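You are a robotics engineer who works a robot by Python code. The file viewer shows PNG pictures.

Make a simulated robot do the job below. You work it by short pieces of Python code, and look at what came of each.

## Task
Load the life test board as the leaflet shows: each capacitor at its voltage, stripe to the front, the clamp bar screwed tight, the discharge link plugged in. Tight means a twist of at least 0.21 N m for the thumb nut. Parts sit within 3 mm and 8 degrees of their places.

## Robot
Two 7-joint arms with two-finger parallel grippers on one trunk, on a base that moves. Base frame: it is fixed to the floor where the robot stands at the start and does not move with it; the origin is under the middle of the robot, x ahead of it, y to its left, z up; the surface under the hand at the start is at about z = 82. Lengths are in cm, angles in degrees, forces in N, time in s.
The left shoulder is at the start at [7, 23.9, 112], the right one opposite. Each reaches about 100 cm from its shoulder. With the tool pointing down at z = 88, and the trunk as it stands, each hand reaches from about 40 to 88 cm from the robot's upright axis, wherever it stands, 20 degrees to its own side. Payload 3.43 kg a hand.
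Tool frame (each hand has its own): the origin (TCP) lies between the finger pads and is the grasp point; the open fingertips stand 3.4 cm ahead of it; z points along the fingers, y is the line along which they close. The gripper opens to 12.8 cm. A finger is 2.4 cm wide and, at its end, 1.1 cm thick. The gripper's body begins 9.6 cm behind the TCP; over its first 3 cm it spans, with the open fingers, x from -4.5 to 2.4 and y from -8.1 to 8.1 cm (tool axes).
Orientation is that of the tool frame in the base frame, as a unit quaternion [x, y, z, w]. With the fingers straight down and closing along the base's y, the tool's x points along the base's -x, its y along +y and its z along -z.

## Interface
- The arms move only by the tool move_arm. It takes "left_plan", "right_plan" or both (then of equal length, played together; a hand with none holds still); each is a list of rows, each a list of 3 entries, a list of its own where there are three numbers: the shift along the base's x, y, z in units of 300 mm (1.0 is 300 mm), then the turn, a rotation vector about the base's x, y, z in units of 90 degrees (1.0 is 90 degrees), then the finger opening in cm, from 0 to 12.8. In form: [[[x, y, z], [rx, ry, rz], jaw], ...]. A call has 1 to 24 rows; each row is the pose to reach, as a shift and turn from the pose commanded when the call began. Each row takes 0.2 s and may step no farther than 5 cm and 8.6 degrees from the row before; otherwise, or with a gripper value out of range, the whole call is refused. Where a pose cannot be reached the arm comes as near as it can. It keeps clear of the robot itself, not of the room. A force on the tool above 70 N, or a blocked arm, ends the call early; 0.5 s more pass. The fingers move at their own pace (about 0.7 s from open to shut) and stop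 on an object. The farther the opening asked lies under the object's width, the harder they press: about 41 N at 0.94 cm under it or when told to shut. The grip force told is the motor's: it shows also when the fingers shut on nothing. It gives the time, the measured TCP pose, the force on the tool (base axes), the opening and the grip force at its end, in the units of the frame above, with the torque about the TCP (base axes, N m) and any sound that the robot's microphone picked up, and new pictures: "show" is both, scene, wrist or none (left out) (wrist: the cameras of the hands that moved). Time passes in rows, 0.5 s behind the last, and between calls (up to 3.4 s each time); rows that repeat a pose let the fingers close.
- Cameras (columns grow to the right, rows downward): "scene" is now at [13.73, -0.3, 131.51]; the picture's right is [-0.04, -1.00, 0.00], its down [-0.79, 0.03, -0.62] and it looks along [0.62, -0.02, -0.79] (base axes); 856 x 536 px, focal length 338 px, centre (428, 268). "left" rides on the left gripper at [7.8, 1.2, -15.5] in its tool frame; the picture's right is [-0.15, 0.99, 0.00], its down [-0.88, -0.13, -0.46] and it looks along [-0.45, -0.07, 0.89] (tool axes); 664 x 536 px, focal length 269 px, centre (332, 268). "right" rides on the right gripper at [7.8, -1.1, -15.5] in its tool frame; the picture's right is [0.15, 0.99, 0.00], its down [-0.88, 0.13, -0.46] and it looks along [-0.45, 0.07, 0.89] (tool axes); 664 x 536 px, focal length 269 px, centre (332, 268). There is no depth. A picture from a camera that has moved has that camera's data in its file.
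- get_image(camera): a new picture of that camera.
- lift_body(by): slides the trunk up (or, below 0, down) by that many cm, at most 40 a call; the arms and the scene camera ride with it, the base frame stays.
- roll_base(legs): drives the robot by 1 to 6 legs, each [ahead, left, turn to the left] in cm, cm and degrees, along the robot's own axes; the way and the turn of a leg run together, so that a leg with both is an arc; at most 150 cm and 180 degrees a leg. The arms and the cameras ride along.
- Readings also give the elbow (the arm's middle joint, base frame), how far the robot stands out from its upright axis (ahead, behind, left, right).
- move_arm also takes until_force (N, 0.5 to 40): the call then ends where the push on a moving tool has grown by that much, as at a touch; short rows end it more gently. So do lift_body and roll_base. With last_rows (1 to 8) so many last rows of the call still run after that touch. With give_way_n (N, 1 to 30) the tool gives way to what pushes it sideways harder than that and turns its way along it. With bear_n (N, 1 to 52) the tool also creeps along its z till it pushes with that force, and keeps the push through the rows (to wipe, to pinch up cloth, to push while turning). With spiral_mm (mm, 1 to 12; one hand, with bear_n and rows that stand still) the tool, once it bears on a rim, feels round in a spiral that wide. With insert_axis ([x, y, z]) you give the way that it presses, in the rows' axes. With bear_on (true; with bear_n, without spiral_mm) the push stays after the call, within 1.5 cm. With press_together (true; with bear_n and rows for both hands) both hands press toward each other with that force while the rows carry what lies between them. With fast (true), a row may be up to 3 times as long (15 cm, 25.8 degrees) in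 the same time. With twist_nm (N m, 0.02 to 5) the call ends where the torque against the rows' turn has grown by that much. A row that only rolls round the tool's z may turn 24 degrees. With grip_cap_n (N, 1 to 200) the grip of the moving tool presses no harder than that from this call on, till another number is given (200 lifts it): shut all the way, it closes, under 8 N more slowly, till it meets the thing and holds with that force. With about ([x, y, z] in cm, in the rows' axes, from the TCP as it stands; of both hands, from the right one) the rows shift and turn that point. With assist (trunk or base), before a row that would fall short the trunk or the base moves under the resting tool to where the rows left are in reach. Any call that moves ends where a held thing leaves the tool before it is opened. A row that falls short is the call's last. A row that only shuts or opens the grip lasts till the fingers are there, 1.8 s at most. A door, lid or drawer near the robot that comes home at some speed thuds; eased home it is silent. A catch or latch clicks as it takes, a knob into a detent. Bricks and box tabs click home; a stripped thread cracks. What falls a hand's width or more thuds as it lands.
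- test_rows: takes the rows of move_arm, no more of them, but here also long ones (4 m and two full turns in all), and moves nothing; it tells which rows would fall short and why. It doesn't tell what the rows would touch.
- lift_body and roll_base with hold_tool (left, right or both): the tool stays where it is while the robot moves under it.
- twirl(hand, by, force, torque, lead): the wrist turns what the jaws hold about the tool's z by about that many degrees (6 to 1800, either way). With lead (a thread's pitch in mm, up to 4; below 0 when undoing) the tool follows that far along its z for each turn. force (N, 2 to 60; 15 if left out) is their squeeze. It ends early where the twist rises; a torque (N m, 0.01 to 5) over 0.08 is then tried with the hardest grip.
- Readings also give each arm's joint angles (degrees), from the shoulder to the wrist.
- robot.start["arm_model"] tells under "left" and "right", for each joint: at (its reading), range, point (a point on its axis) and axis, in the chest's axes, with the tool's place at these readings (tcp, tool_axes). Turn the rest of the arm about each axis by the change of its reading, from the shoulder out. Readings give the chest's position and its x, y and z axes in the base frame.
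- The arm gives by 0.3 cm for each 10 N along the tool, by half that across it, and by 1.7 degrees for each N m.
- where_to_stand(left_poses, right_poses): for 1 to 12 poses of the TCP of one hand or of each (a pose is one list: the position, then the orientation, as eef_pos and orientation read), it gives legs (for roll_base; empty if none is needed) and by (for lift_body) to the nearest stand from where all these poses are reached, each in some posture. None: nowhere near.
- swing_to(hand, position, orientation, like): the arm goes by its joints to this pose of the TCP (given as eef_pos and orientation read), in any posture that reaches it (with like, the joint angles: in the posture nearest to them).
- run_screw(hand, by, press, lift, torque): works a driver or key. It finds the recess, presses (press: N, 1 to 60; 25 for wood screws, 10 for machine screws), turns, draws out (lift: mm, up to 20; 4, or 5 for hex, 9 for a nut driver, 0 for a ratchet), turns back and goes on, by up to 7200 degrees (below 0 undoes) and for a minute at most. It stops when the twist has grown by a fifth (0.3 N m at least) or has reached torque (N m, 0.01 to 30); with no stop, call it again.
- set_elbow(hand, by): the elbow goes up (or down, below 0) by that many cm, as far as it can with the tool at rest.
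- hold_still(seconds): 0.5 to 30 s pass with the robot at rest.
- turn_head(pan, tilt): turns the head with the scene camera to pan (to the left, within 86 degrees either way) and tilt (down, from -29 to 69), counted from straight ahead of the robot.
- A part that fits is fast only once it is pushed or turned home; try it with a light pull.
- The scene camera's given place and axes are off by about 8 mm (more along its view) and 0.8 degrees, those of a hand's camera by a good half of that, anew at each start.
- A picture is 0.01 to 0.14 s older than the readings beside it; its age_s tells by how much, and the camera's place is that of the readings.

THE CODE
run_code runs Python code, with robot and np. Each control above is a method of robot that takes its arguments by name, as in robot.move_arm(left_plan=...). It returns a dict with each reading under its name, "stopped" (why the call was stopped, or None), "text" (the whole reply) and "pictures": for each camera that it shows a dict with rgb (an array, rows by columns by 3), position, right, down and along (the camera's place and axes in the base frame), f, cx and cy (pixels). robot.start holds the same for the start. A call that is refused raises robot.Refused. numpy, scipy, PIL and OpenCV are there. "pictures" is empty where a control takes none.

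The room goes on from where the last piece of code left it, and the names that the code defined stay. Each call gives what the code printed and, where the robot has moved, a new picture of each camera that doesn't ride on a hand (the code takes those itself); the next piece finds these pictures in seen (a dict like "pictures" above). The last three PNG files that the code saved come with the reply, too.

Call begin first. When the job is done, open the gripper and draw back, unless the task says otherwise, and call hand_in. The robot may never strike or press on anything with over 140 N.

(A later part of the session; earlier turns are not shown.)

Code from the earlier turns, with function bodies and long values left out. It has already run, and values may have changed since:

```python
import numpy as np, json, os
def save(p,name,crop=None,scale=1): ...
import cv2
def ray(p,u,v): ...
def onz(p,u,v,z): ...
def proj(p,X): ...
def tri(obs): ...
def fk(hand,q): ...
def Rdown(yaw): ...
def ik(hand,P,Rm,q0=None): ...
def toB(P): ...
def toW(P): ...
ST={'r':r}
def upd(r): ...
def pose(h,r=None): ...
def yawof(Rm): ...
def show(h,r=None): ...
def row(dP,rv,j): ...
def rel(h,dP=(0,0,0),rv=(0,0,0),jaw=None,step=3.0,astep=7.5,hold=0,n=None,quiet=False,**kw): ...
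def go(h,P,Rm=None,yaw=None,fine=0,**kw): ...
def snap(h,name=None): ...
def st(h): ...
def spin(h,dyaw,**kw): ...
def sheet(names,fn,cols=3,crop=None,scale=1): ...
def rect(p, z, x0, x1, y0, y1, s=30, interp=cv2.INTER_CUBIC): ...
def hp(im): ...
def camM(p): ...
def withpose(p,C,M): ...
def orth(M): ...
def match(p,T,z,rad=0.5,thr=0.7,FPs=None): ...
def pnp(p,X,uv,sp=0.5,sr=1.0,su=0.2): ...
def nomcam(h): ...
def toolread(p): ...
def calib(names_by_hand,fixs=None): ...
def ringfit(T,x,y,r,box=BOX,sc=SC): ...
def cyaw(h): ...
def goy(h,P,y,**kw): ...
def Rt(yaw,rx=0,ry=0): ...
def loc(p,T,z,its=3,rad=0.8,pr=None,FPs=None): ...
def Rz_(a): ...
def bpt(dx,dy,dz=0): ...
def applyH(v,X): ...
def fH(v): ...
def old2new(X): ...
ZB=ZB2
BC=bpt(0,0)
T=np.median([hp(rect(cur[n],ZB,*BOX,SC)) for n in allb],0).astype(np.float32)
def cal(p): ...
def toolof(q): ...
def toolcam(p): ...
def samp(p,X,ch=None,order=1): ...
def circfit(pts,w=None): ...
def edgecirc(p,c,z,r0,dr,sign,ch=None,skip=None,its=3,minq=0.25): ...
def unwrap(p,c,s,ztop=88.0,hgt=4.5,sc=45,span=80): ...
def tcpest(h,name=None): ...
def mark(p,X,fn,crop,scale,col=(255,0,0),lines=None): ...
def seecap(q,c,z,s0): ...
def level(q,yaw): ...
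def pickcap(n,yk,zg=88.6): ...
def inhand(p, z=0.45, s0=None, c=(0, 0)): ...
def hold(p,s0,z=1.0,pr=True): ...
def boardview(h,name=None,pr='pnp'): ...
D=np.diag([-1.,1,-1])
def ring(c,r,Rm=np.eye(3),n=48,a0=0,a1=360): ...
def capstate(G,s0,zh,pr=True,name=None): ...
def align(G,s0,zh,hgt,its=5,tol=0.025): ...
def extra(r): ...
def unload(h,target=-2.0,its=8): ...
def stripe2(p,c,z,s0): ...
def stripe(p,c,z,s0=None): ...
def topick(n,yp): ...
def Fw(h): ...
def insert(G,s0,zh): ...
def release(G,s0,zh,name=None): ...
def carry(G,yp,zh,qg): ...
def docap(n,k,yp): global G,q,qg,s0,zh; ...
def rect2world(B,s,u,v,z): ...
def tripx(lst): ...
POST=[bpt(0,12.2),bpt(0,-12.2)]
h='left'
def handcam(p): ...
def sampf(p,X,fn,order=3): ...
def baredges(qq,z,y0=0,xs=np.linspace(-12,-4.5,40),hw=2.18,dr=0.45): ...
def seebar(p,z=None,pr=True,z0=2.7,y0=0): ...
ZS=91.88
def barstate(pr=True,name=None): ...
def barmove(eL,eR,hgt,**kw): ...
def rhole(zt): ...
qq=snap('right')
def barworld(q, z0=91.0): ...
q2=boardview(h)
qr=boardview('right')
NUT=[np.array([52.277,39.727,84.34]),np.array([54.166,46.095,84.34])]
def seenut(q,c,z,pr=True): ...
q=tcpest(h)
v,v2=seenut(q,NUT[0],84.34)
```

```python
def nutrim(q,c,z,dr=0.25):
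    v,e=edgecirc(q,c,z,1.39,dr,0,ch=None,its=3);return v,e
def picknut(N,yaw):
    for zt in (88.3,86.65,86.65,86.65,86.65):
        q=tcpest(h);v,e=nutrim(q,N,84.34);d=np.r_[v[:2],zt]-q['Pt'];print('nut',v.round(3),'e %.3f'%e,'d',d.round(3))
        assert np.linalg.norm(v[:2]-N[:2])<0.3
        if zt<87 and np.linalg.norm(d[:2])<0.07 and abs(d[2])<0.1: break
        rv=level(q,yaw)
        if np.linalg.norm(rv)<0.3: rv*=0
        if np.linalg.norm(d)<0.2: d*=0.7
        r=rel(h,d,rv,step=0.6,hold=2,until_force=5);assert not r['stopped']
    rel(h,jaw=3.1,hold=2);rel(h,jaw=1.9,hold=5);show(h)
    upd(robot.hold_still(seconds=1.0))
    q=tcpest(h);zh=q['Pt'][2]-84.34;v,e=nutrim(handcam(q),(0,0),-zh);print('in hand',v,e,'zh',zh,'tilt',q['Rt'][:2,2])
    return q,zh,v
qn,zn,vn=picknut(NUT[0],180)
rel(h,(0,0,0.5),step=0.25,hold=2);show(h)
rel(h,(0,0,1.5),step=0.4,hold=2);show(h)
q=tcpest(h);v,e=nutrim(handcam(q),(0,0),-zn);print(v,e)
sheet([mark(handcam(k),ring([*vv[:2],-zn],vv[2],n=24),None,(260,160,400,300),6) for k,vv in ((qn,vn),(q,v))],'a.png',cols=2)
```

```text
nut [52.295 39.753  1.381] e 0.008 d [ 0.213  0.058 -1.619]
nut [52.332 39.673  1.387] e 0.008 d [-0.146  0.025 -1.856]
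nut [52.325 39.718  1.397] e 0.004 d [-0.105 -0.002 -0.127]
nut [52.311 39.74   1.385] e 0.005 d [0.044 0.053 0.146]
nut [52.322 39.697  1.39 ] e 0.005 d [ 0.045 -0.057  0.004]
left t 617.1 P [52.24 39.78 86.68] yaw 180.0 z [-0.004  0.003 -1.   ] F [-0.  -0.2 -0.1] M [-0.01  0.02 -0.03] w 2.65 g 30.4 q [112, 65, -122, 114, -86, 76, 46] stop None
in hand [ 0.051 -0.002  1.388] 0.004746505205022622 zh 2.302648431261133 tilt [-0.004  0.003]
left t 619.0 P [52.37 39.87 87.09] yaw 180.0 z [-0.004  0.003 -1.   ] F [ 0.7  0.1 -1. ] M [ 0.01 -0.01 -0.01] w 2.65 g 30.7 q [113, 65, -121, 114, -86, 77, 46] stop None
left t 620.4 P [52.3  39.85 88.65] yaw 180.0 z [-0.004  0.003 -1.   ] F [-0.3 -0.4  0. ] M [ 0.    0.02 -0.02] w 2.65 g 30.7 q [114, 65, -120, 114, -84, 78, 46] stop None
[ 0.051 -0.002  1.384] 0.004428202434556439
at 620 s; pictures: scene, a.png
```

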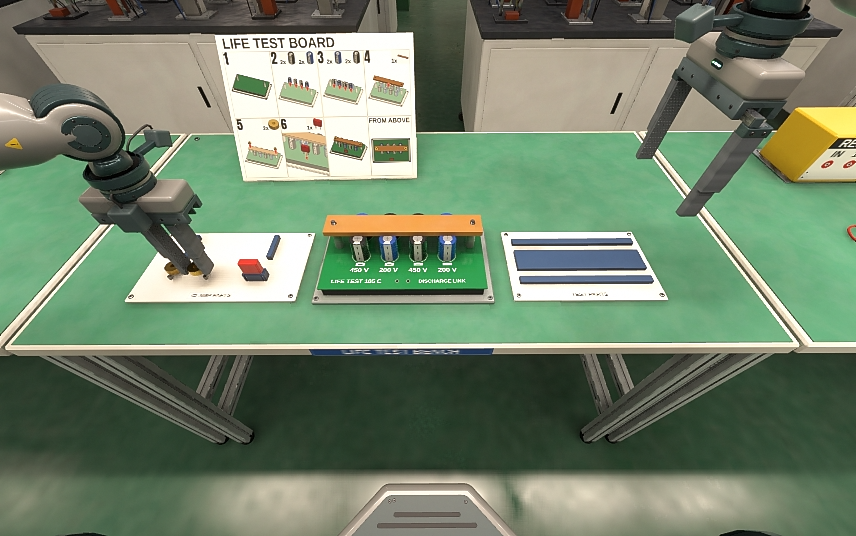

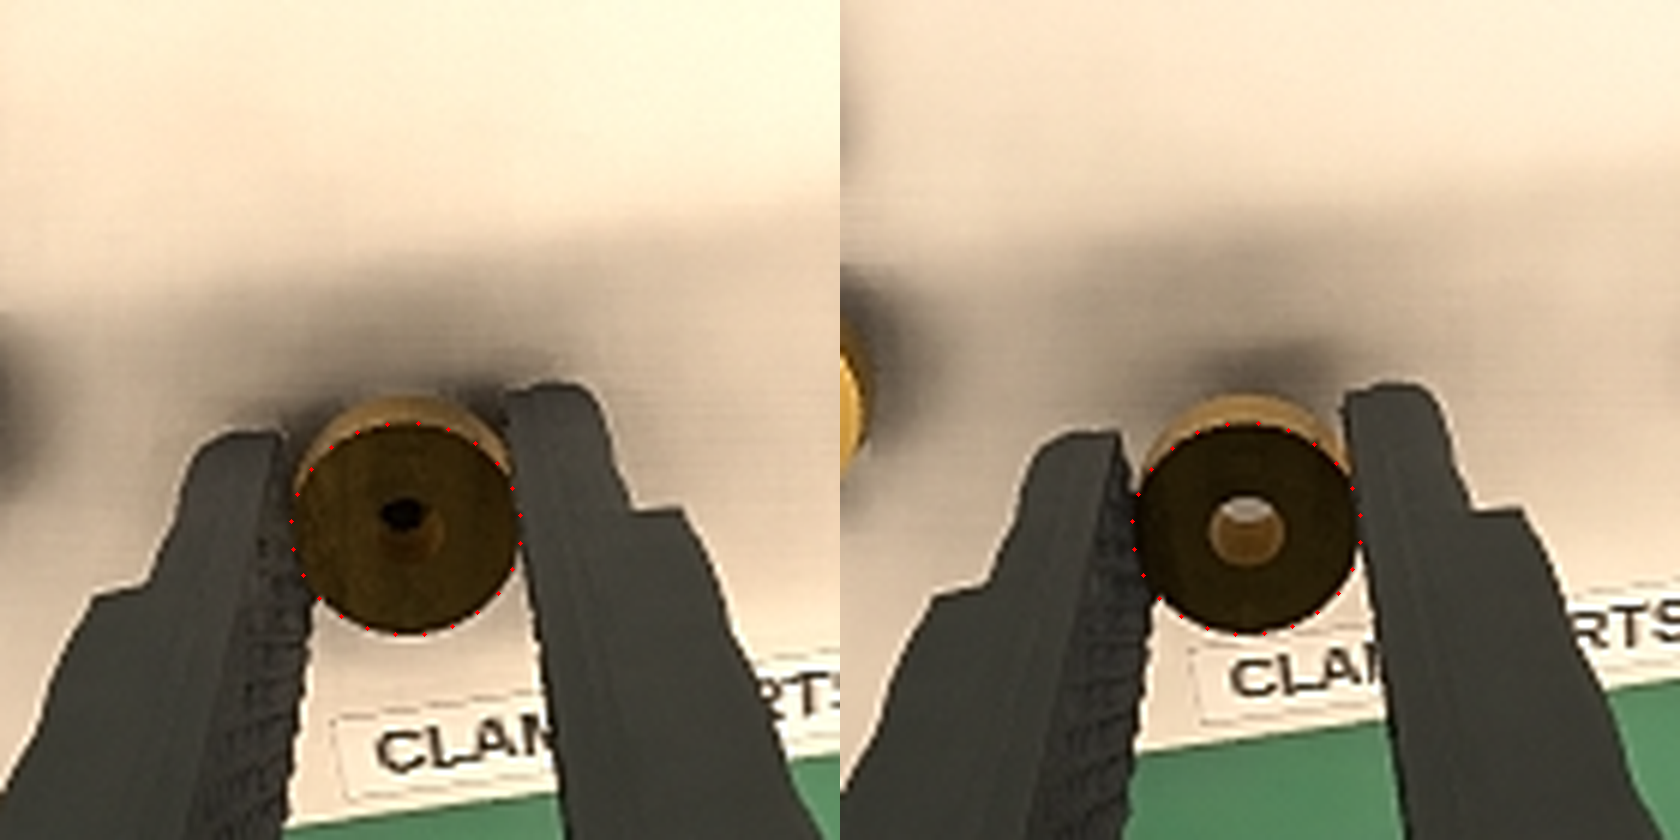

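```python
NH=1.6
def nutstate(k,pr=True):
    q=boardview(h,pr=None);Rc=q['Rt']@D;bot=q['Pt']+Rc@[vn[0],vn[1],-zn-NH];e=bot-(POST[k]+[0,0,ZS-ZB])
    if pr: F,M=Fw(h);print('nut bottom - stud top',e.round(3),'tilt',Rc[:2,2].round(3),'yaw %.1f'%cyaw(h),'F',F.round(1),'M',M.round(2))
    return q,e
def nutto(k,yaw):
    P,_=pose(h);rel(h,(0,0,99-P[2]),step=2)
    goy(h,[POST[k][0],POST[k][1],99],yaw,hold=1);show(h)
    q,e=nutstate(k);print('in hand',nutrim(handcam(q),(0,0),-zn))
    rel(h,-e+[0,0,0.7],level(q,yaw),step=0.8,hold=2,until_force=4)
    for i in range(8):
        q,e=nutstate(k);rv=level(q,yawof(q['Rt']))
        if np.hypot(*e[:2])<0.045 and e[2]<0.4: break
        if np.linalg.norm(rv)<0.35: rv*=0
        d=-e+[0,0,0.25];d[:2]*=0.6
        rel(h,d,rv,hold=3)
    return q
q=nutto(0,260)
for i in range(8):
    q,e=nutstate(0);F,M=Fw(h)
    if F[2]>2.0: break
    d=-e*0.4;d[2]=-0.11
    rel(h,d,hold=3)
mark(q,[],'a.png',(200,100,460,330),4);
save(snap('scene'),'b.png',(290,150,410,270),8)
```

```text
left t 626.4 P [57.38 15.37 99.07] yaw -99.7 z [ 0.003  0.003 -1.   ] F [ 0.1  0.2 -0.4] M [ 0.01 -0.02 -0.02] w 2.65 g 30.9 q [120, 32, -115, 106, -68, 76, 146] stop None
nut bottom - stud top [-0.182 -0.152  3.352] tilt [-0.004 -0.004] yaw 260.3 F [ 0.1  0.2 -0.4] M [ 0.01 -0.02 -0.02]
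in hand (array([0.059, 0.005, 1.403]), np.float64(0.012140762960655027))
nut bottom - stud top [0.217 0.027 0.508] tilt [-0.    -0.006] yaw 259.8 F [ 0.3  0.3 -0.2] M [ 0.01  0.01 -0.01]
nut bottom - stud top [0.054 0.003 0.229] tilt [-0.001 -0.005] yaw 259.9 F [-0.   0.1 -0.3] M [ 0.01  0.02 -0.01]
nut bottom - stud top [0.064 0.033 0.328] tilt [ 0.    -0.005] yaw 259.8 F [-0.1  0.2 -0.1] M [-0.02  0.05 -0.01]
nut bottom - stud top [0.01  0.014 0.163] tilt [-0.    -0.005] yaw 259.8 F [ 0.1  0.9 -0.9] M [-0.03 -0.02  0.01]
nut bottom - stud top [0.009 0.013 0.164] tilt [-0.    -0.005] yaw 259.8 F [ 0.1  0.9 -0.9] M [-0.03 -0.02  0.01]
nut bottom - stud top [ 0.023 -0.048  0.056] tilt [-0.    -0.005] yaw 259.8 F [ 0.6 -0.3 -0.2] M [0.01 0.03 0.02]
nut bottom - stud top [ 0.017 -0.016 -0.041] tilt [-0.001 -0.006] yaw 259.8 F [-0.5 -0.4 -0.6] M [-0.01  0.01  0.01]
nut bottom - stud top [ 0.031 -0.034 -0.141] tilt [ 0.001 -0.001] yaw 259.8 F [-0.1 -0.5 -0.8] M [-0.01 -0.01 -0.01]
nut bottom - stud top [-0.037 -0.004 -0.15 ] tilt [-0.     0.003] yaw 259.8 F [ 1.   0.1 -1.2] M [ 0.01 -0.06 -0.01]
nut bottom - stud top [ 0.004 -0.008 -0.237] tilt [-0.003  0.002] yaw 259.8 F [ 4.4 -0.9 -0.2] M [-0.01 -0.05  0.  ]
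nut bottom - stud top [ 0.01  -0.009 -0.239] tilt [-0.002  0.003] yaw 259.8 F [ 2.4 -1.3  4. ] M [-0.04 -0.04  0.  ]
at 636 s; pictures: scene, a.png, b.png
```

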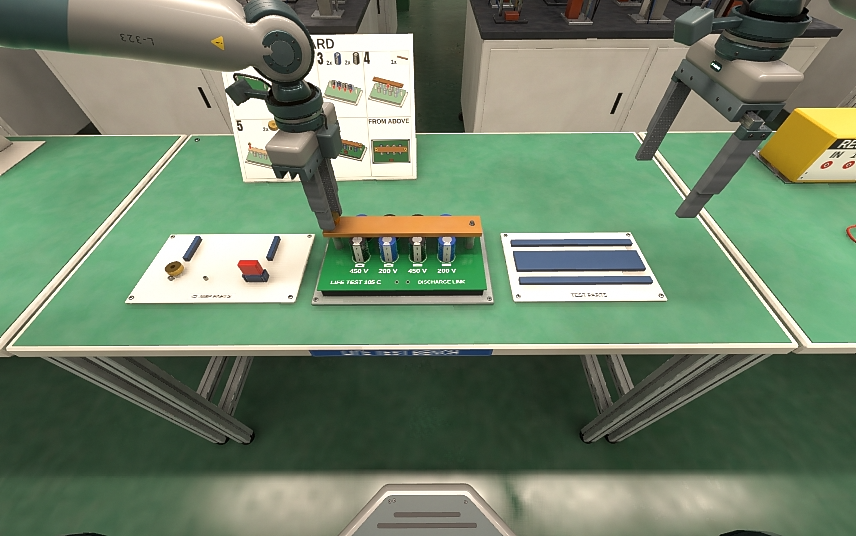

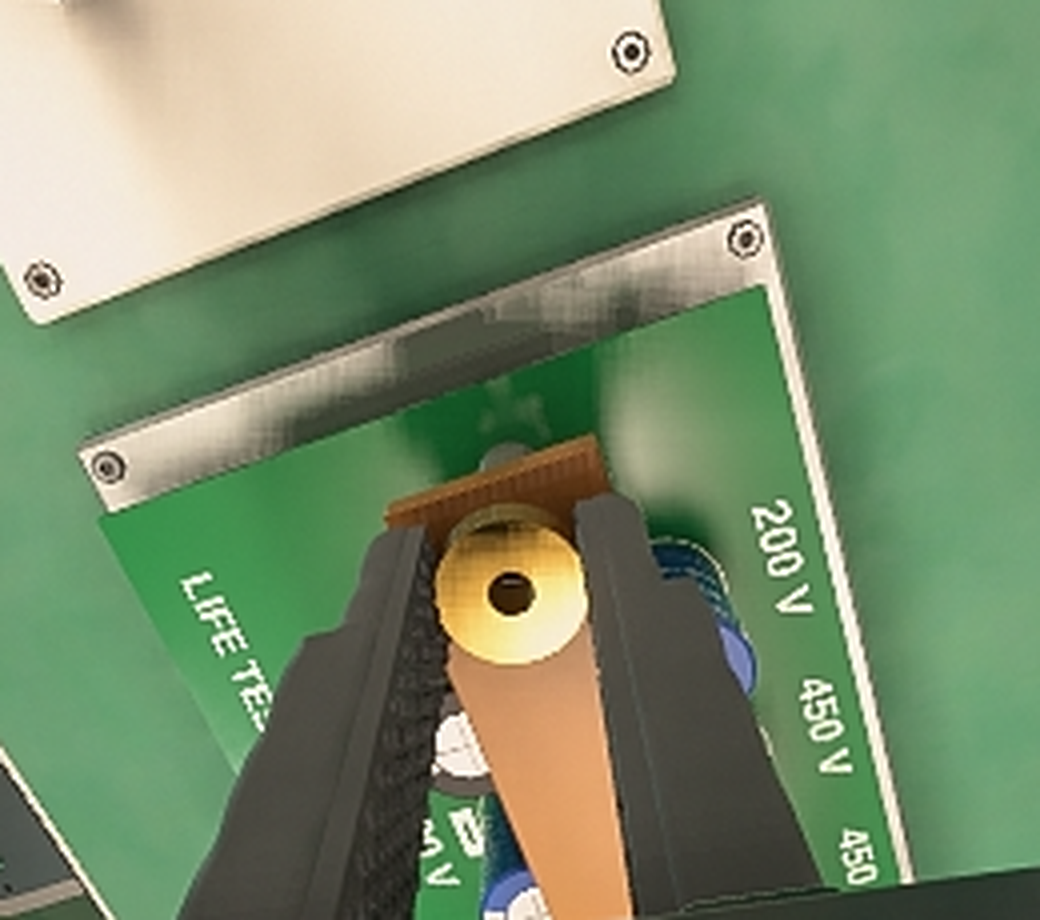

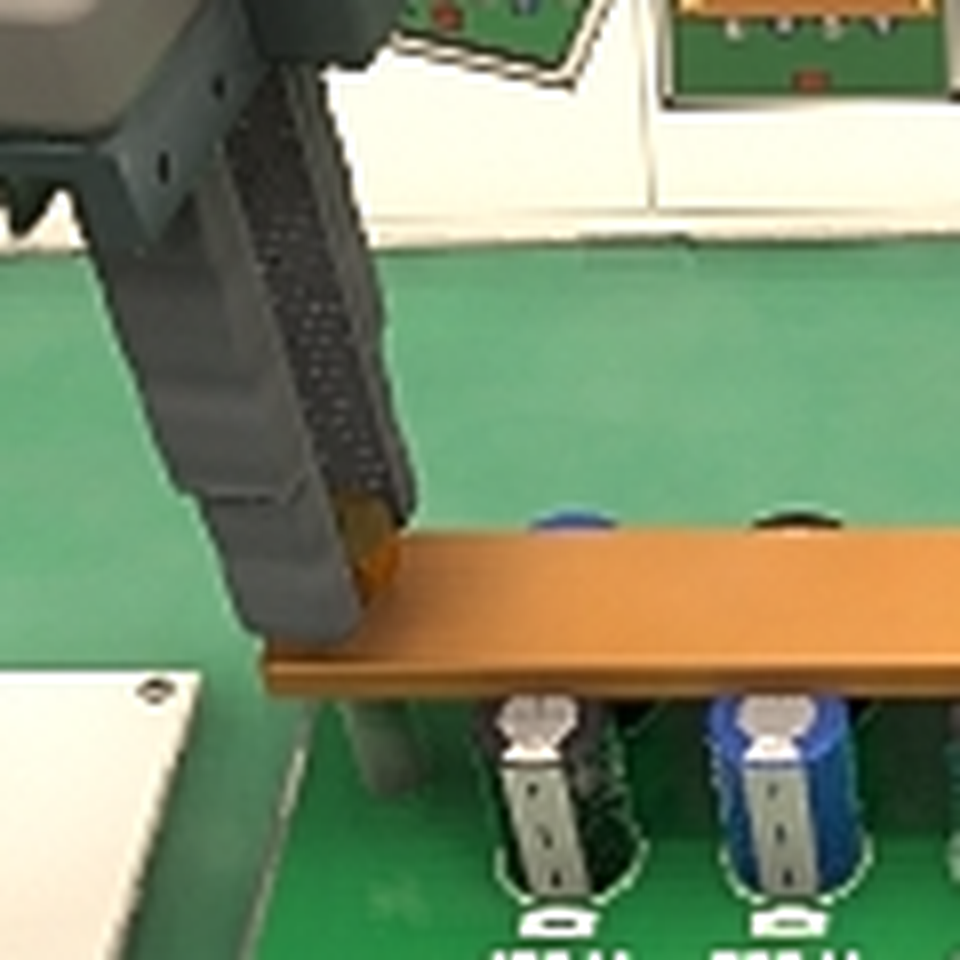

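```python
def nutstate(k,pr=True):
    p=snap(h);q0=cal(p);q=loc(q0,T,ZB,rad=0.5)
    if q is None: q=q0
    else: q['Pt'],q['Rt']=toolof(q)
    Rc=q['Rt']@D;bot=q['Pt']+Rc@[vn[0],vn[1],-zn-NH];e=bot-(POST[k]+[0,0,ZS-ZB])
    if pr: F,M=Fw(h);print('nut',e.round(3),'tilt',Rc[:2,2].round(3),'yaw %.1f'%cyaw(h),'F',F.round(1),'M',M.round(2),'w',ST['r'][h+'_width'])
    return q,e
def turnstep(k,ang,Fz=4.0,twist=0.12):
    F,M=Fw(h);P,Rm=pose(h);off=Rm@D@[vn[0],vn[1],0]
    d=np.r_[np.where(np.abs(F[:2])>1.5,F[:2]*0.01,0),ang/360*0.125+np.clip((F[2]-Fz)*0.012,-0.06,0.06)]
    d[:2]+=(off-Rz_(ang)@off)[:2]
    r=rel(h,d,(0,0,ang),astep=7.5,hold=3,twist_nm=twist)
    return r,*nutstate(k)
for i in range(7):
    r,q,e=turnstep(0,-43)
    if r['stopped']: break
```

```text
nut [-0.004 -0.012 -0.276] tilt [-0.002  0.001] yaw 216.9 F [ 4.3 -0.4  2.9] M [-0.12 -0.22  0.02] w 2.62
nut [-0.011 -0.003 -0.265] tilt [-0.003  0.   ] yaw 174.0 F [2.5 1.  3.5] M [-0.   -0.02  0.02] w 2.62
nut [-0.026  0.002 -0.244] tilt [-0.004 -0.   ] yaw 130.9 F [ 0.4 -0.6  3.8] M [-0.   -0.03  0.05] w 2.62
nut [-0.007  0.003 -0.276] tilt [-0.002 -0.003] yaw 88.2 F [-0.1  1.8  2.9] M [-0.01 -0.05  0.06] w 2.62
nut [ 0.009  0.01  -0.312] tilt [-0.004  0.002] yaw 45.2 F [ 2.9 -2.2  6.1] M [0.04 0.03 0.05] w 2.62
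nut [-0.004  0.007 -0.318] tilt [-0.001  0.002] yaw 1.7 F [-0.8  2.3  3.8] M [0.01 0.03 0.01] w 2.62
nut [-0.015  0.009 -0.333] tilt [-0.     0.003] yaw -41.2 F [3.5 0.4 4.2] M [-0.03  0.02  0.05] w 2.62
at 650 s; pictures: scene
```

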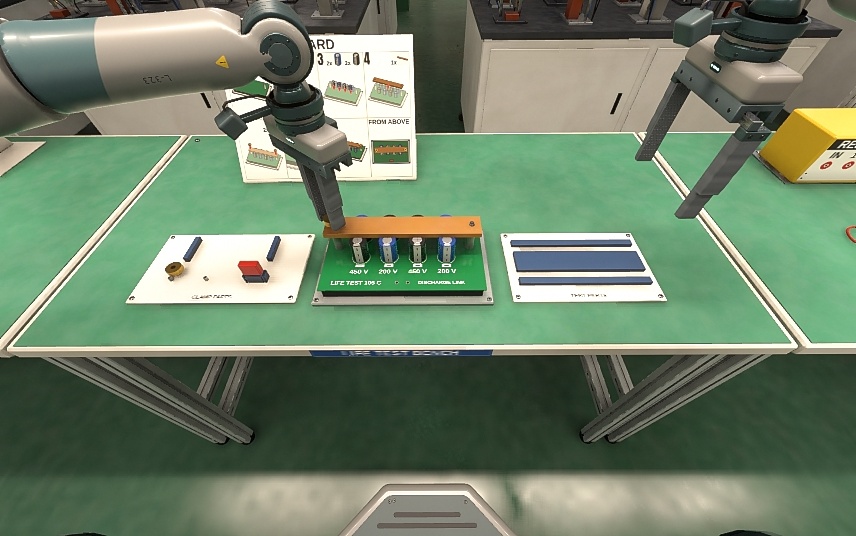

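```python
for i in range(4):
    rel(h,(0,0,0.09),hold=3);q,e=nutstate(0)
    if Fw(h)[0][2]<-3.5: break
```

```text
nut [-0.014  0.01  -0.334] tilt [0.    0.003] yaw -41.2 F [ 0.9 -2.   2.2] M [-0.04 -0.01  0.02] w 2.62
nut [-0.015  0.011 -0.333] tilt [0.    0.003] yaw -41.2 F [ 0.2 -1.5  0.7] M [-0.05 -0.    0.01] w 2.62
nut [-0.014  0.011 -0.333] tilt [0.001 0.002] yaw -41.2 F [-0.2 -0.7 -1.4] M [-0.07 -0.02  0.02] w 2.62
nut [-0.014  0.011 -0.334] tilt [0.001 0.003] yaw -41.2 F [-0.3 -2.3 -4.4] M [-0.04 -0.02  0.03] w 2.62
at 653 s; pictures: scene
```

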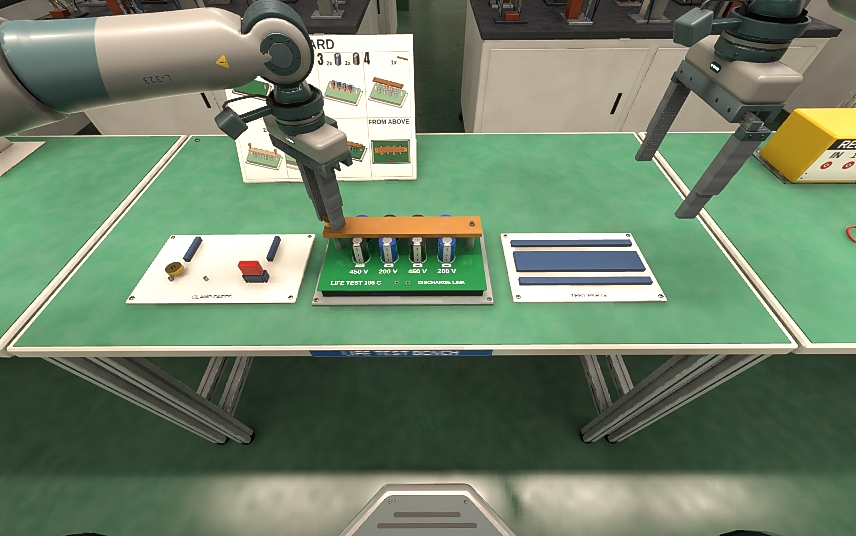

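```python
def regrip(k,ztop,yaw=255,jaw=1.8):
    global vn,zn
    F,M=Fw(h)
    if abs(F[2])>2: rel(h,(0,0,F[2]*0.025),hold=1)
    rel(h,jaw=3.9,hold=2)
    spin(h,yaw-cyaw(h),hold=1)
    for i in range(5):
        q,e=nutstate(k,pr=False);d=np.r_[POST[k][:2],ztop+2.3]-q['Pt'];rv=level(q,yawof(q['Rt']))
        if np.hypot(*d[:2])<0.06 and abs(d[2])<0.1 and np.linalg.norm(rv)<0.5: break
        if np.linalg.norm(rv)<0.35: rv*=0
        rel(h,d*0.7,rv,hold=3)
    v,e_=nutrim(q,POST[k],ztop);print('nut seen',(v-[*POST[k][:2],0]).round(3),'d',d.round(3))
    rel(h,jaw=3.1,hold=1);rel(h,jaw=jaw,hold=4)
    q,e=nutstate(k,pr=False);zn=q['Pt'][2]-ztop;vn=(q['Rt']@D).T@(np.r_[POST[k][:2],ztop]-q['Pt'])
    print('gripped',vn.round(3),ST['r'][h+'_width'],ST['r'][h+'_gripper_force'])
def stroke(k,n=7,twist=0.09):
    tot=0;y0=cyaw(h)
    for i in range(n):
        r,q,e=turnstep(k,-43,Fz=2.0,twist=twist)
        if r['stopped'] or Fw(h)[1][2]>0.13: return True,ZS+e[2]+NH
    return False,ZS+e[2]+NH
ztop=ZS-0.334+NH
for s_i in range(3):
    regrip(0,ztop);done,ztop=stroke(0);print('top',ztop)
    if done: break
```

```text
nut seen [0.017 0.005 1.396] d [-0.022 -0.04  -0.085]
gripped [ 0.076 -0.012 -2.404] 2.65 33.8
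nut [-0.012  0.009 -0.35 ] tilt [ 0.003 -0.006] yaw 212.2 F [-0.   2.3  1.8] M [ 0.21 -0.01  0.  ] w 2.65
nut [-0.006  0.015 -0.333] tilt [-0.005 -0.007] yaw 168.8 F [ 2.4 -1.6  3.3] M [-0.03 -0.01  0.05] w 2.65
nut [ 0.011  0.006 -0.346] tilt [-0.006 -0.006] yaw 125.9 F [2.5 2.5 1.9] M [-0.08  0.07  0.04] w 2.65
nut [ 0.009 -0.001 -0.371] tilt [-0.007 -0.003] yaw 82.7 F [-0.  -0.6  4.2] M [-0.01  0.03  0.02] w 2.65
nut [ 0.012  0.    -0.408] tilt [-0.005  0.002] yaw 39.8 F [5.3 0.5 3.5] M [ 0.01 -0.19  0.  ] w 2.65
nut [-0.009 -0.004 -0.41 ] tilt [0.001 0.004] yaw -2.9 F [-0.1 -0.8  0.6] M [-0.01 -0.03  0.01] w 2.65
nut [-0.022  0.009 -0.411] tilt [0.003 0.002] yaw -46.1 F [-0.6 -1.   1.8] M [ 0.02 -0.04  0.01] w 2.65
top 93.06907672520478
nut seen [0.016 0.006 1.402] d [ 0.025 -0.019 -0.038]
gripped [ 0.039  0.002 -2.362] 2.64 35.8
nut [ 0.016 -0.011 -0.434] tilt [-0.005  0.002] yaw 212.3 F [2.7 1.7 3.8] M [-0.02 -0.03  0.06] w 2.64
nut [-0.005 -0.012 -0.425] tilt [-0.004  0.004] yaw 169.2 F [2.7 2.6 2.1] M [-0.08 -0.    0.  ] w 2.64
nut [-0.002 -0.017 -0.425] tilt [0.001 0.003] yaw 126.0 F [3.3 0.9 1.9] M [ 0.05 -0.04  0.05] w 2.64
nut [-0.018 -0.006 -0.453] tilt [0.004 0.001] yaw 83.4 F [-0.4 -1.3  2.2] M [-0.   -0.02  0.  ] w 2.64
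nut [-0.01   0.01  -0.489] tilt [ 0.004 -0.   ] yaw 40.1 F [ 1.  -1.4  2.9] M [-0.04 -0.    0.01] w 2.64
nut [-0.016  0.018 -0.489] tilt [ 0.    -0.003] yaw -3.1 F [1.8 2.  2.5] M [-0.13 -0.03  0.04] w 2.64
nut [-0.016  0.024 -0.505] tilt [-0.003 -0.002] yaw -45.9 F [-0.  -0.6  3.1] M [ 0.04 -0.05  0.02] w 2.64
top 92.97473088159325
nut seen [0.025 0.009 1.4  ] d [-0.007  0.011 -0.049]
gripped [ 0.037 -0.015 -2.367] 2.64 36.4
nut [-0.009  0.005 -0.522] tilt [-0.004  0.001] yaw 212.1 F [ 4.5 -1.8  0.3] M [ 0.17 -0.08  0.03] w 2.64
nut [-0.007  0.008 -0.521] tilt [-0.004  0.004] yaw 169.2 F [-0.3 -0.8  2.9] M [ 0.01 -0.04  0.05] w 2.64
nut [ 0.007  0.002 -0.52 ] tilt [0.    0.003] yaw 126.1 F [-0.4  2.6  0.2] M [ 0.03 -0.1   0.01] w 2.64
nut [ 0.002 -0.002 -0.545] tilt [0.002 0.001] yaw 82.6 F [ 3.7 -1.1  2.3] M [0.02 0.01 0.03] w 2.64
nut [ 0.009  0.003 -0.582] tilt [ 0.005 -0.001] yaw 40.0 F [ 0.8 -1.4  2.1] M [-0.04 -0.02  0.01] w 2.64
nut [-0.01   0.004 -0.585] tilt [ 0.001 -0.006] yaw -2.9 F [ 2.9 -1.8 -0.6] M [-0.02  0.03  0.06] w 2.64
nut [-0.022  0.016 -0.584] tilt [-0.005 -0.005] yaw -46.0 F [ 0.1 -0.5  2.2] M [-0.04 -0.01  0.  ] w 2.64
top 92.89603212005723
at 720 s; pictures: scene
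```

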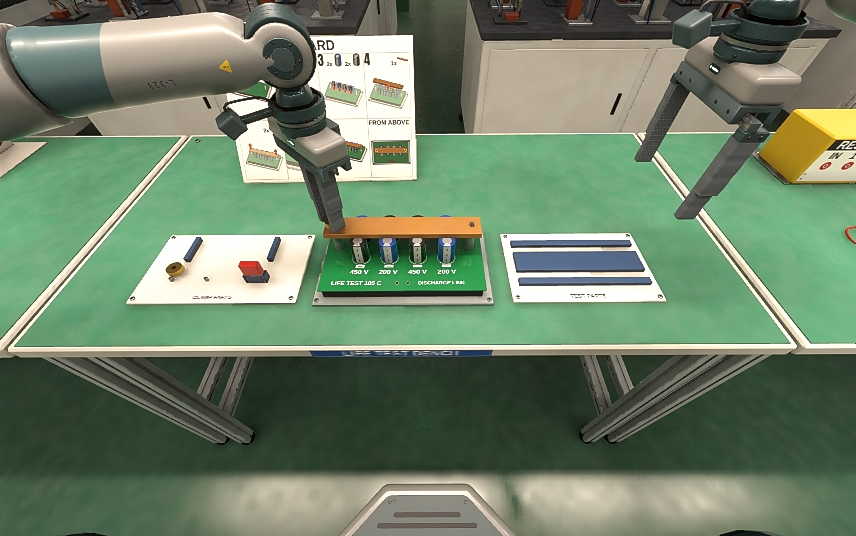

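```python
for s_i in range(3):
    regrip(0,ztop);done,ztop=stroke(0);print('top',ztop)
    if done: break
show(h)
```

```text
nut seen [0.028 0.018 1.394] d [ 0.01   0.022 -0.082]
gripped [-0.057 -0.014 -2.355] 2.64 36.5
nut [-0.011  0.    -0.6  ] tilt [-0.    -0.001] yaw 212.1 F [-0.8  2.8  0.1] M [-0.02 -0.09 -0.01] w 2.64
nut [-0.012  0.009 -0.58 ] tilt [-0.     0.001] yaw 168.8 F [-0.2 -1.4  0.3] M [-0.   -0.06  0.  ] w 2.64
nut [ 0.01   0.007 -0.601] tilt [0.003 0.001] yaw 125.9 F [ 2.9 -1.   0.4] M [-0.06 -0.01  0.03] w 2.64
nut [ 0.003  0.007 -0.616] tilt [0.003 0.001] yaw 83.0 F [-0.4 -1.7 -0.2] M [-0.05 -0.04  0.03] w 2.64
nut [ 0.014  0.008 -0.655] tilt [ 0.005 -0.001] yaw 39.8 F [ 0.1 -1.5  0.9] M [-0.02 -0.03  0.04] w 2.64
   >> stopped in row 5 (left hand): the torque grew by the amount asked; the commanded pose is now the measured one
STOPPED stopped in row 5 (left hand): the torque grew by the amount asked; the commanded pose is now the measured one
nut [ 0.001  0.003 -0.649] tilt [ 0.003 -0.003] yaw 11.4 F [-0.1 -2.2 -0.1] M [ 0.07 -0.02 -0.09] w 2.64
top 92.83139472601756
left t 740.3 P [57.74 15.47 95.2 ] yaw 11.4 z [-0.003  0.003 -1.   ] F [-0.1 -2.2 -0.1] M [ 0.07 -0.02 -0.09] w 2.64 g 36.8 q [102, 36, -96, 107, -81, 88, -98] stop stopped in row 5 (left hand): the torque grew by the amount asked; the commanded pose is now the measured one
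at 740 s; pictures: scene
```

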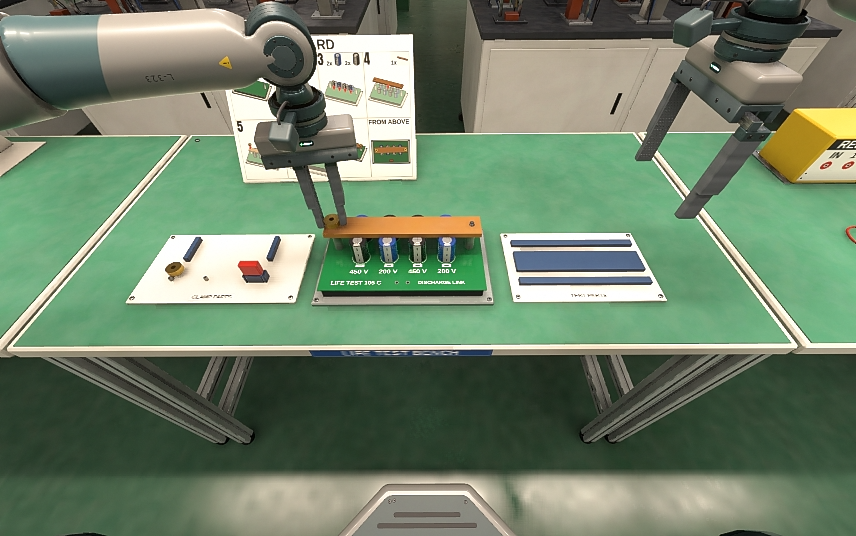

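```python
def meanM(n=3):
    Ms=[Fw(h)[1]]
    for i in range(n-1): upd(robot.hold_still(seconds=0.5));Ms.append(Fw(h)[1])
    return np.mean(Ms,0)
def tighten(k,target=0.30,maxn=40):
    m=meanM()[2]
    for i in range(maxn):
        F,M=Fw(h);a=-2.0 if m<0.15 else -1.0
        d=np.r_[np.where(np.abs(F[:2])>2,F[:2]*0.008,0),0]
        r=rel(h,d,(0,0,a),hold=3);m=meanM()[2];print('yaw %.1f twist %.3f'%(cyaw(h),m),'F',Fw(h)[0].round(1),'q7',ST['r'][h+'_joint angles'][6])
        if m>=target or cyaw(h)<-48: break
    return m
print(tighten(0,maxn=20));nutstate(0);
```

```text
yaw 9.8 twist 0.087 F [-0.8 -1.7  0.3] q7 -99.8
yaw 7.9 twist 0.073 F [0.6 2.4 0. ] q7 -101.6
yaw 6.1 twist 0.073 F [-0.8 -1.3 -0.3] q7 -103.6
yaw 4.2 twist 0.100 F [-0.8  1.9  0.2] q7 -105.4
yaw 1.7 twist 0.083 F [ 0.3  2.5 -0.1] q7 -107.8
yaw -0.2 twist 0.100 F [ 0.4 -0.6 -0.9] q7 -109.8
yaw -2.2 twist 0.097 F [-0.8 -2.  -0.5] q7 -111.8
yaw -3.9 twist 0.087 F [-0.8  2.7 -0.3] q7 -113.6
yaw -5.9 twist 0.097 F [-1.3 -2.3  0.3] q7 -115.6
yaw -7.8 twist 0.107 F [-0.1 -1.4  0.4] q7 -117.4
yaw -9.9 twist 0.130 F [-0.6 -4.   1.6] q7 -119.5
yaw -11.8 twist 0.107 F [ 0.2 -3.6  0.6] q7 -121.4
yaw -13.9 twist 0.113 F [-0.1 -0.8  2.5] q7 -123.6
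yaw -16.0 twist 0.117 F [-2.8 -1.1  0.8] q7 -125.6
yaw -17.8 twist 0.103 F [-1.6 -1.9  0.4] q7 -127.5
yaw -19.9 twist 0.117 F [-0.2 -2.8 -1. ] q7 -129.3
yaw -22.0 twist 0.123 F [-0.3 -2.   0.3] q7 -131.5
yaw -23.9 twist 0.120 F [-0.6 -0.7  0.4] q7 -133.4
yaw -25.7 twist 0.120 F [-4.3 -1.  -0.1] q7 -135.3
yaw -27.8 twist 0.143 F [-0.6 -1.3 -0.4] q7 -137.4
0.14333333333333334
nut [-0.016  0.002 -0.65 ] tilt [ 0.001 -0.006] yaw -27.8 F [-0.6 -1.3 -0.4] M [-0.02 -0.04  0.1 ] w 2.64
at 779 s; pictures: scene
```

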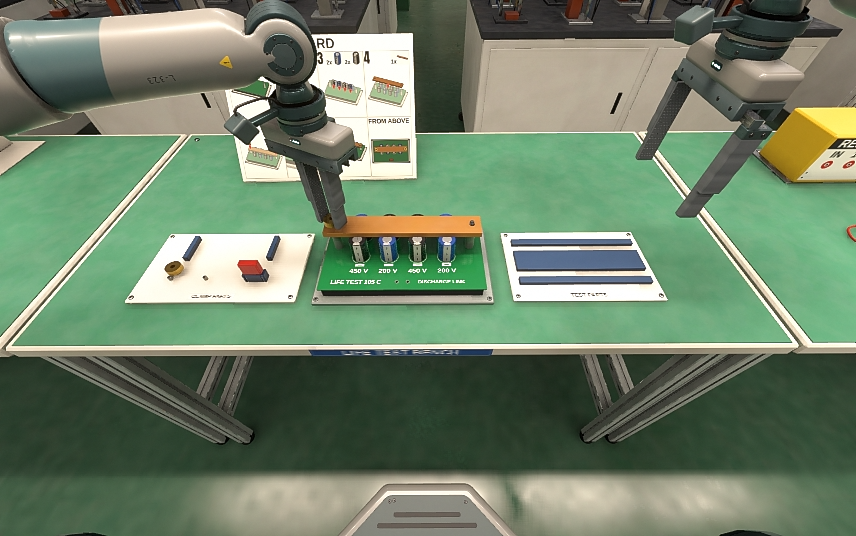

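```python
ztop=92.82
regrip(0,ztop,yaw=230,jaw=1.6)
def tighten(k,target=0.29,maxn=40):
    m=0;hist=[]
    for i in range(maxn):
        F,M=Fw(h);a=-6.0 if m<0.2 else -4.0
        P,Rm=pose(h);off=Rm@D@[vn[0],vn[1],0]
        d=np.r_[np.where(np.abs(F[:2])>2,F[:2]*0.008,0),0];d[:2]+=(off-Rz_(a)@off)[:2]
        r=rel(h,d,(0,0,a),astep=2,hold=2);m=meanM()[2];hist.append(m);print('yaw %.1f twist %.3f'%(cyaw(h),m),'F',Fw(h)[0].round(1))
        if (len(hist)>1 and np.mean(hist[-2:])>=target) or m>target+0.05 or cyaw(h)<-45: break
        if len(hist)>6 and m<max(hist)-0.08: print('twist fell');break
    return m
print(tighten(0));nutstate(0);
```

```text
nut seen [0.056 0.028 1.39 ] d [ 0.004 -0.028 -0.035]
gripped [-0.049 -0.011 -2.349] 2.64 40.8
yaw 223.8 twist 0.160 F [ 1.1 -0.9  1.7]
yaw 217.8 twist 0.177 F [ 3.5 -1.2  1.5]
yaw 211.7 twist 0.203 F [ 2.2 -1.5  0.8]
yaw 208.0 twist 0.157 F [ 3.2 -2.1 -0.1]
yaw 201.8 twist 0.173 F [ 3.5 -1.7  1.8]
yaw 195.7 twist 0.157 F [-0.5 -1.   2.6]
yaw 189.8 twist 0.083 F [-2.3 -0.7  1.8]
twist fell
0.08333333333333333
nut [-0.076 -0.011 -0.624] tilt [ 0.    -0.001] yaw 189.8 F [-2.3 -0.7  1.8] M [-0.01  0.02  0.04] w 2.62
at 803 s; pictures: scene
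```

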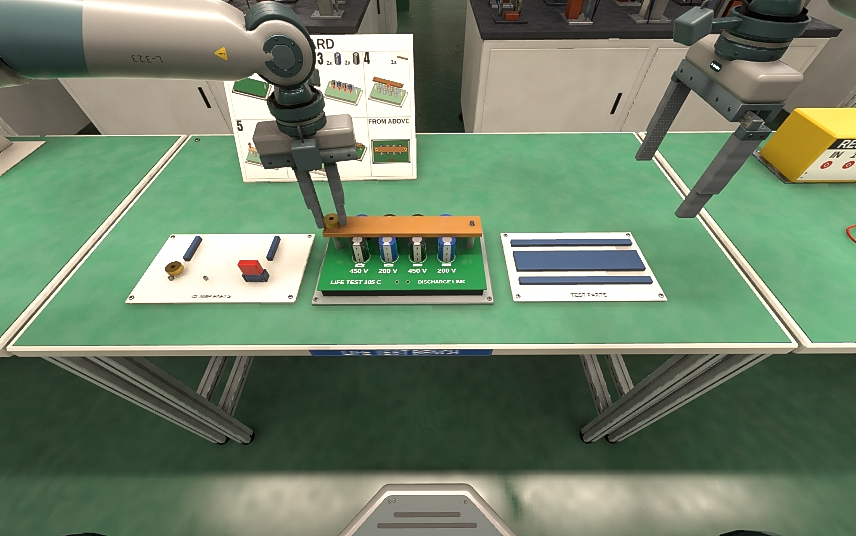

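```python
tiles=[]
for i in range(6):
    q,e=nutstate(0);hc=handcam(q);print('  in hand',nutrim(hc,(0,0),-zn)[0],ST['r'][h+'_gripper_force'])
    tiles.append(mark(q,[],None,(285,190,375,280),7))
    if i==5: break
    r=rel(h,(0,0,0),(0,0,-4),astep=2,twist_nm=0.25)
    if r['stopped']: break
sheet(tiles,'a.png',cols=3)
```

```text
nut [-0.078 -0.011 -0.625] tilt [ 0.    -0.001] yaw 189.8 F [-2.3 -0.7  1.8] M [-0.01  0.02  0.04] w 2.62
  in hand [-0.155  0.006  1.379] 41.2
nut [ 0.006  0.003 -0.658] tilt [0.004 0.   ] yaw 186.3 F [ 0.7 -1.  -0.7] M [-0.03 -0.02  0.33] w 2.63
  in hand [-0.092  0.013  1.379] 40.7
nut [-0.022  0.007 -0.655] tilt [-0.001 -0.001] yaw 182.4 F [ 2.9  0.8 -0.5] M [ 0.05 -0.03  0.28] w 2.63
  in hand [-0.103  0.005  1.382] 41.0
nut [-0.015  0.004 -0.64 ] tilt [-0.    -0.002] yaw 178.5 F [0.2 0.5 1.2] M [-0.07 -0.05  0.36] w 2.63
  in hand [-0.106  0.011  1.383] 41.0
nut [-0.017  0.011 -0.653] tilt [ 0.001 -0.002] yaw 174.3 F [-0.7 -1.1 -0.4] M [-0.04 -0.02  0.32] w 2.63
  in hand [-0.1    0.008  1.382] 40.6
nut [-0.015  0.012 -0.649] tilt [ 0.002 -0.003] yaw 170.4 F [-0.8 -0.8  0.5] M [0.01 0.   0.35] w 2.63
  in hand [-0.098  0.006  1.381] 40.8
at 808 s; pictures: scene, a.png
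```

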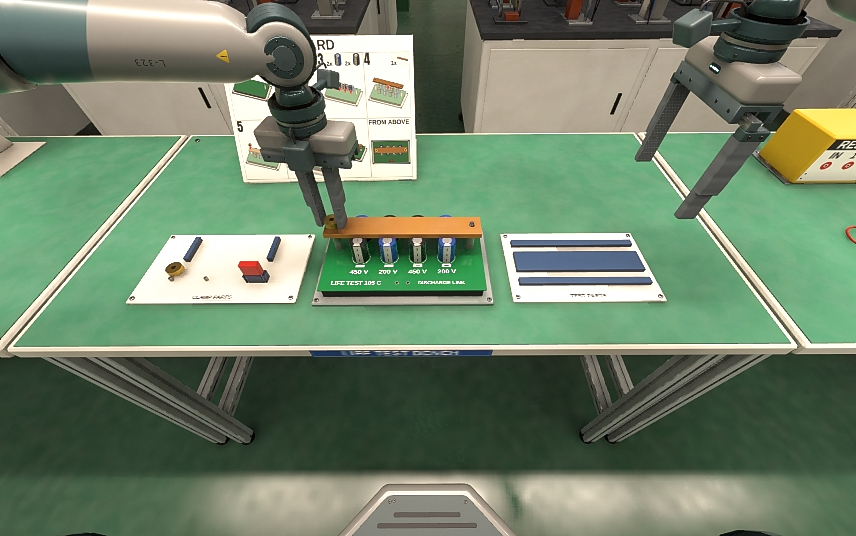

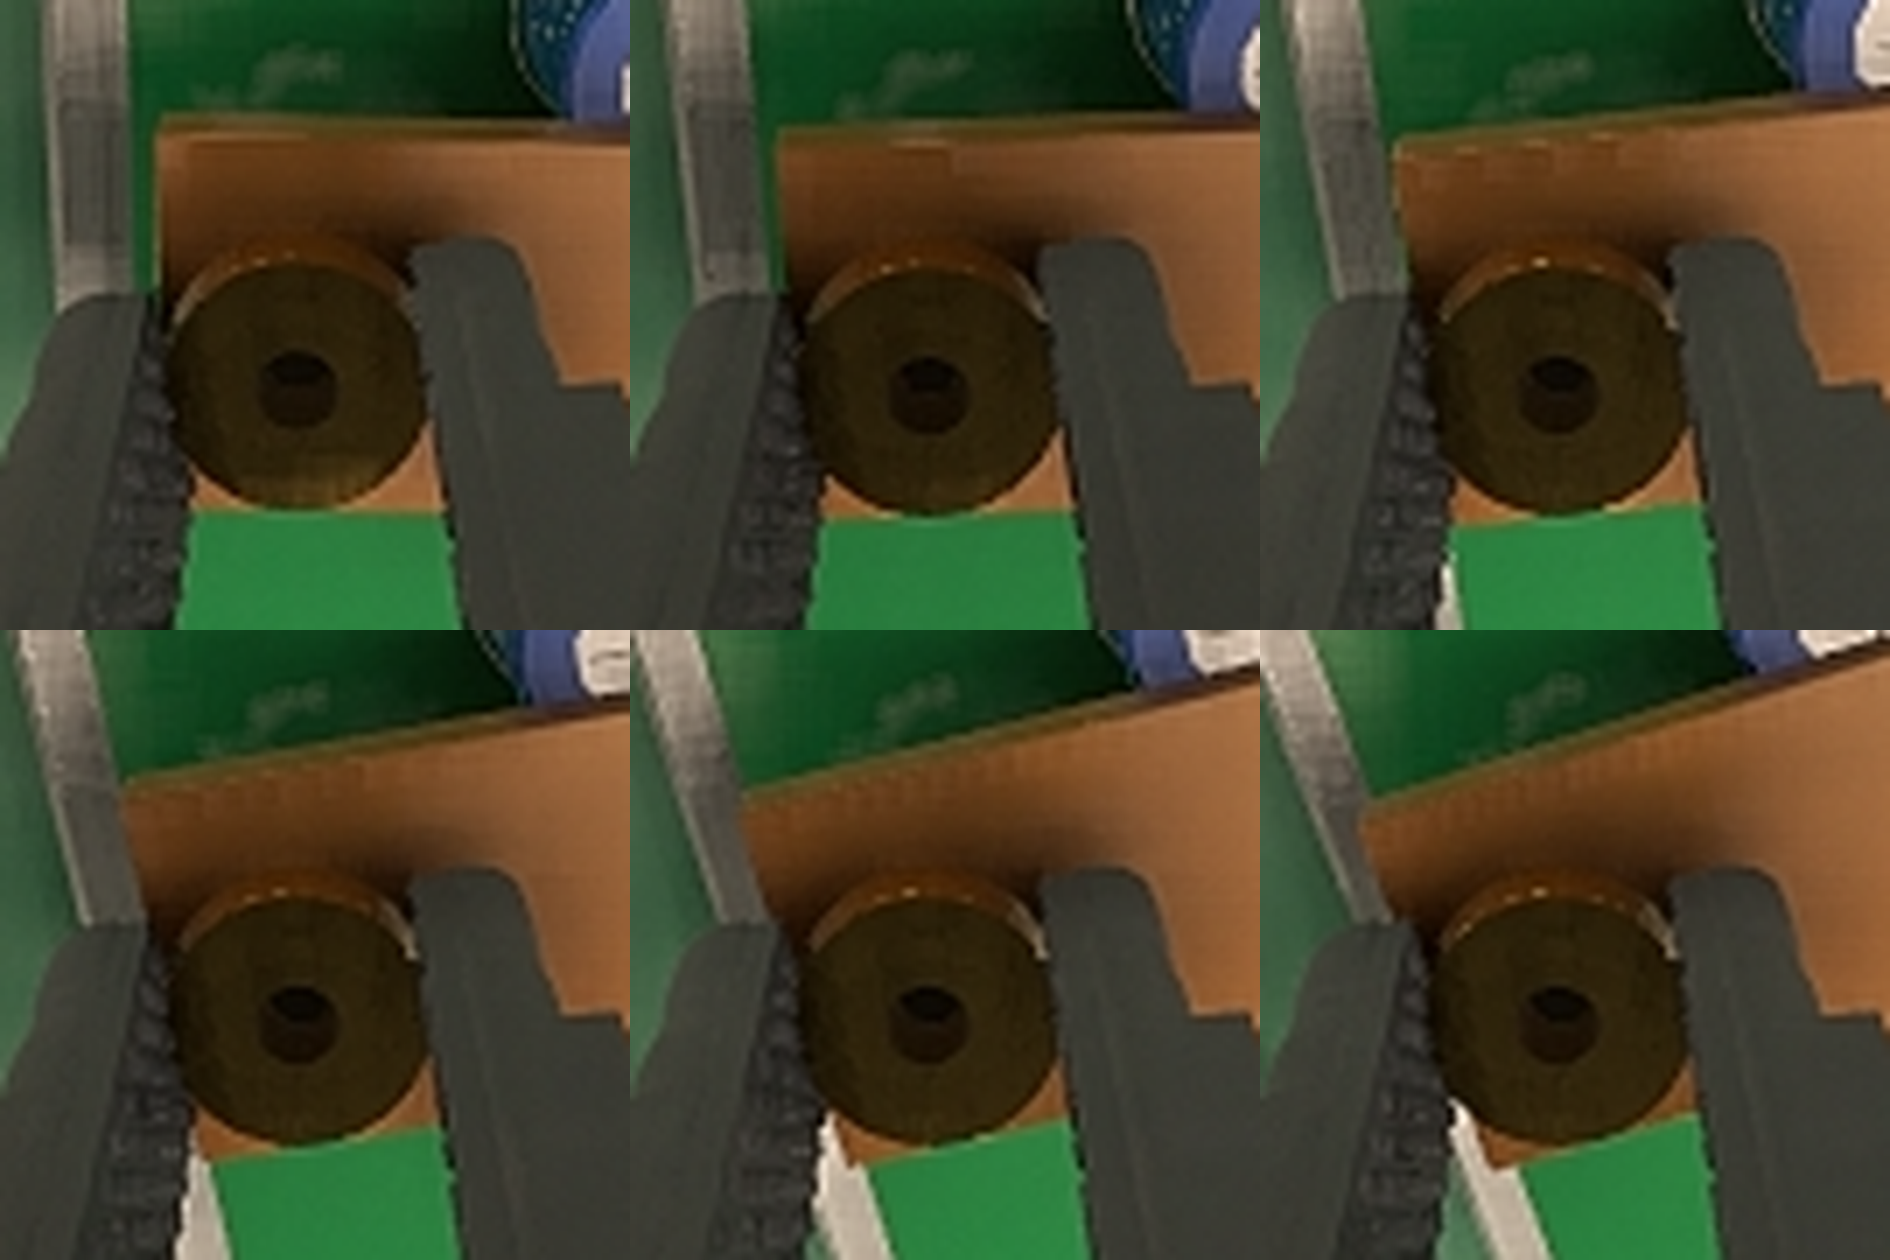

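```python
def series(n=6):
    out=[Fw(h)[1][2]]
    for i in range(n): upd(robot.hold_still(seconds=0.5));out.append(Fw(h)[1][2])
    print('yaw %.1f'%cyaw(h),np.round(out,2),'F',Fw(h)[0].round(1),ST['r'][h+'_width'],ST['r'][h+'_joint angles'][6])
series()
r=rel(h,(0,0,0),(0,0,-2),astep=1);series()
r=rel(h,(0,0,0),(0,0,-2),astep=0.25);series()
```

```text
yaw 170.1 [0.35 0.16 0.13 0.13 0.13 0.09 0.07] F [-1.1 -1.3 -0.6] 2.63 58.9
yaw 167.7 [0.33 0.19 0.12 0.11 0.12 0.17 0.08] F [-0.7 -1.1  0.1] 2.63 56.7
yaw 166.1 [0.36 0.17 0.13 0.1  0.1  0.14 0.14] F [ 0.2 -1.4  0.4] 2.63 54.8
at 819 s; pictures: scene
```

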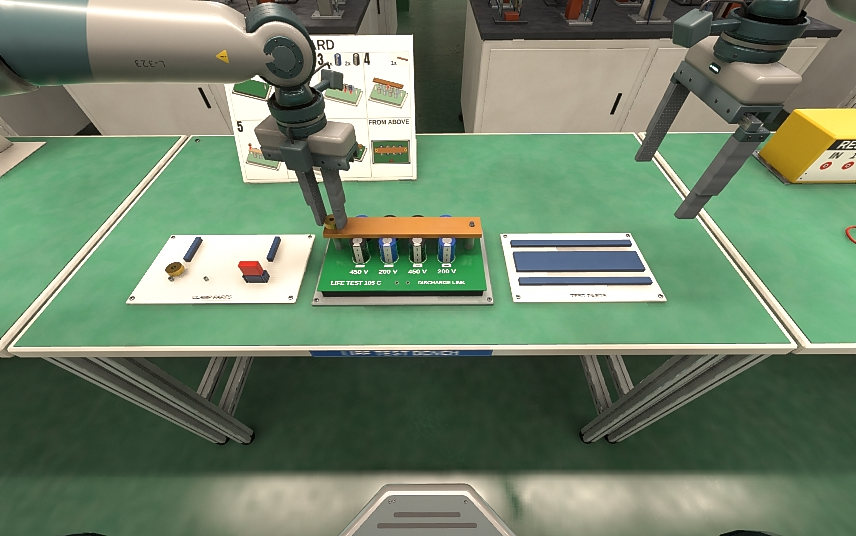

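```python
rel(h,jaw=4.0,hold=2);rel(h,(0,0,4.5),step=1.5,hold=1);show(h)
qa=boardview(h);print(nutrim(qa,POST[0],92.82))
go(h,[NUT[1][0],NUT[1][1],100],jaw=4.4)
goy(h,[NUT[1][0],NUT[1][1],90],180,step=2,hold=1);show(h)
qn,zn,vn=picknut(NUT[1],180)
rel(h,(0,0,0.5),step=0.25,hold=2);show(h)
rel(h,(0,0,1.5),step=0.4,hold=2);show(h)
q=tcpest(h);v,e=nutrim(handcam(q),(0,0),-zn);print(v,e)
sheet([mark(qa,[],None,(260,160,400,300),5)]+[mark(handcam(k),ring([*vv[:2],-zn],vv[2],n=24),None,(260,160,400,300),5) for k,vv in ((qn,vn),(q,v))],'a.png',cols=3)
```

```text
left t 821.3 P [57.62 15.49 99.76] yaw 165.5 z [-0.006 -0.002 -1.   ] F [-0.1 -0.2  0. ] M [-0.01  0.02  0.01] w 4.01 g 0.3 q [112, 35, -104, 105, -72, 84, 53] stop None
pnp 13 0.03
  tool by board [57.48 15.54 99.86] yaw 165.51 [-0.005  0.001] vs readings [-0.15  0.04  0.09]
(array([57.637, 15.51 ,  1.383]), np.float64(0.008013510140900904))
left t 826.3 P [54.18 46.37 89.78] yaw 180.0 z [-0.002 -0.002 -1.   ] F [-0.6 -0.5 -0.5] M [ 0.02 -0.    0.04] w 4.4 g 0.1 q [107, 69, -111, 105, -86, 84, 35] stop None
nut [54.141 46.159  1.39 ] e 0.008 d [-0.11  -0.057 -1.512]
nut [54.104 46.08   1.39 ] e 0.004 d [ 0.086  0.136 -1.643]
nut [54.153 46.099  1.388] e 0.004 d [-0.033 -0.149  0.045]
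nut [54.207 46.089  1.385] e 0.004 d [ 0.017 -0.079  0.119]
nut [54.239 46.099  1.382] e 0.007 d [-0.066  0.096  0.033]
left t 833.8 P [54.14 46.3  86.62] yaw 180.0 z [-0.004 -0.003 -1.   ] F [-0.1  0.2  0.3] M [-0.03 -0.02  0.03] w 2.65 g 32.5 q [104, 69, -111, 105, -88, 80, 35] stop None
in hand [-0.064  0.007  1.384] 0.005001551670695603 zh 2.2755954880641838 tilt [-0.002 -0.002]
left t 835.7 P [54.17 46.08 87.21] yaw 180.0 z [-0.004 -0.003 -1.   ] F [-0.3 -0.8 -0.8] M [ 0.    0.03 -0.03] w 2.65 g 32.0 q [104, 69, -111, 105, -87, 81, 35] stop None
left t 837.0 P [54.29 46.13 88.66] yaw 180.0 z [-0.004 -0.003 -1.   ] F [ 0.4  0.4 -0.1] M [ 0.02 -0.    0.02] w 2.65 g 32.7 q [105, 69, -110, 105, -86, 83, 35] stop None
[-0.065  0.006  1.38 ] 0.004282892840215324
at 837 s; pictures: scene
```

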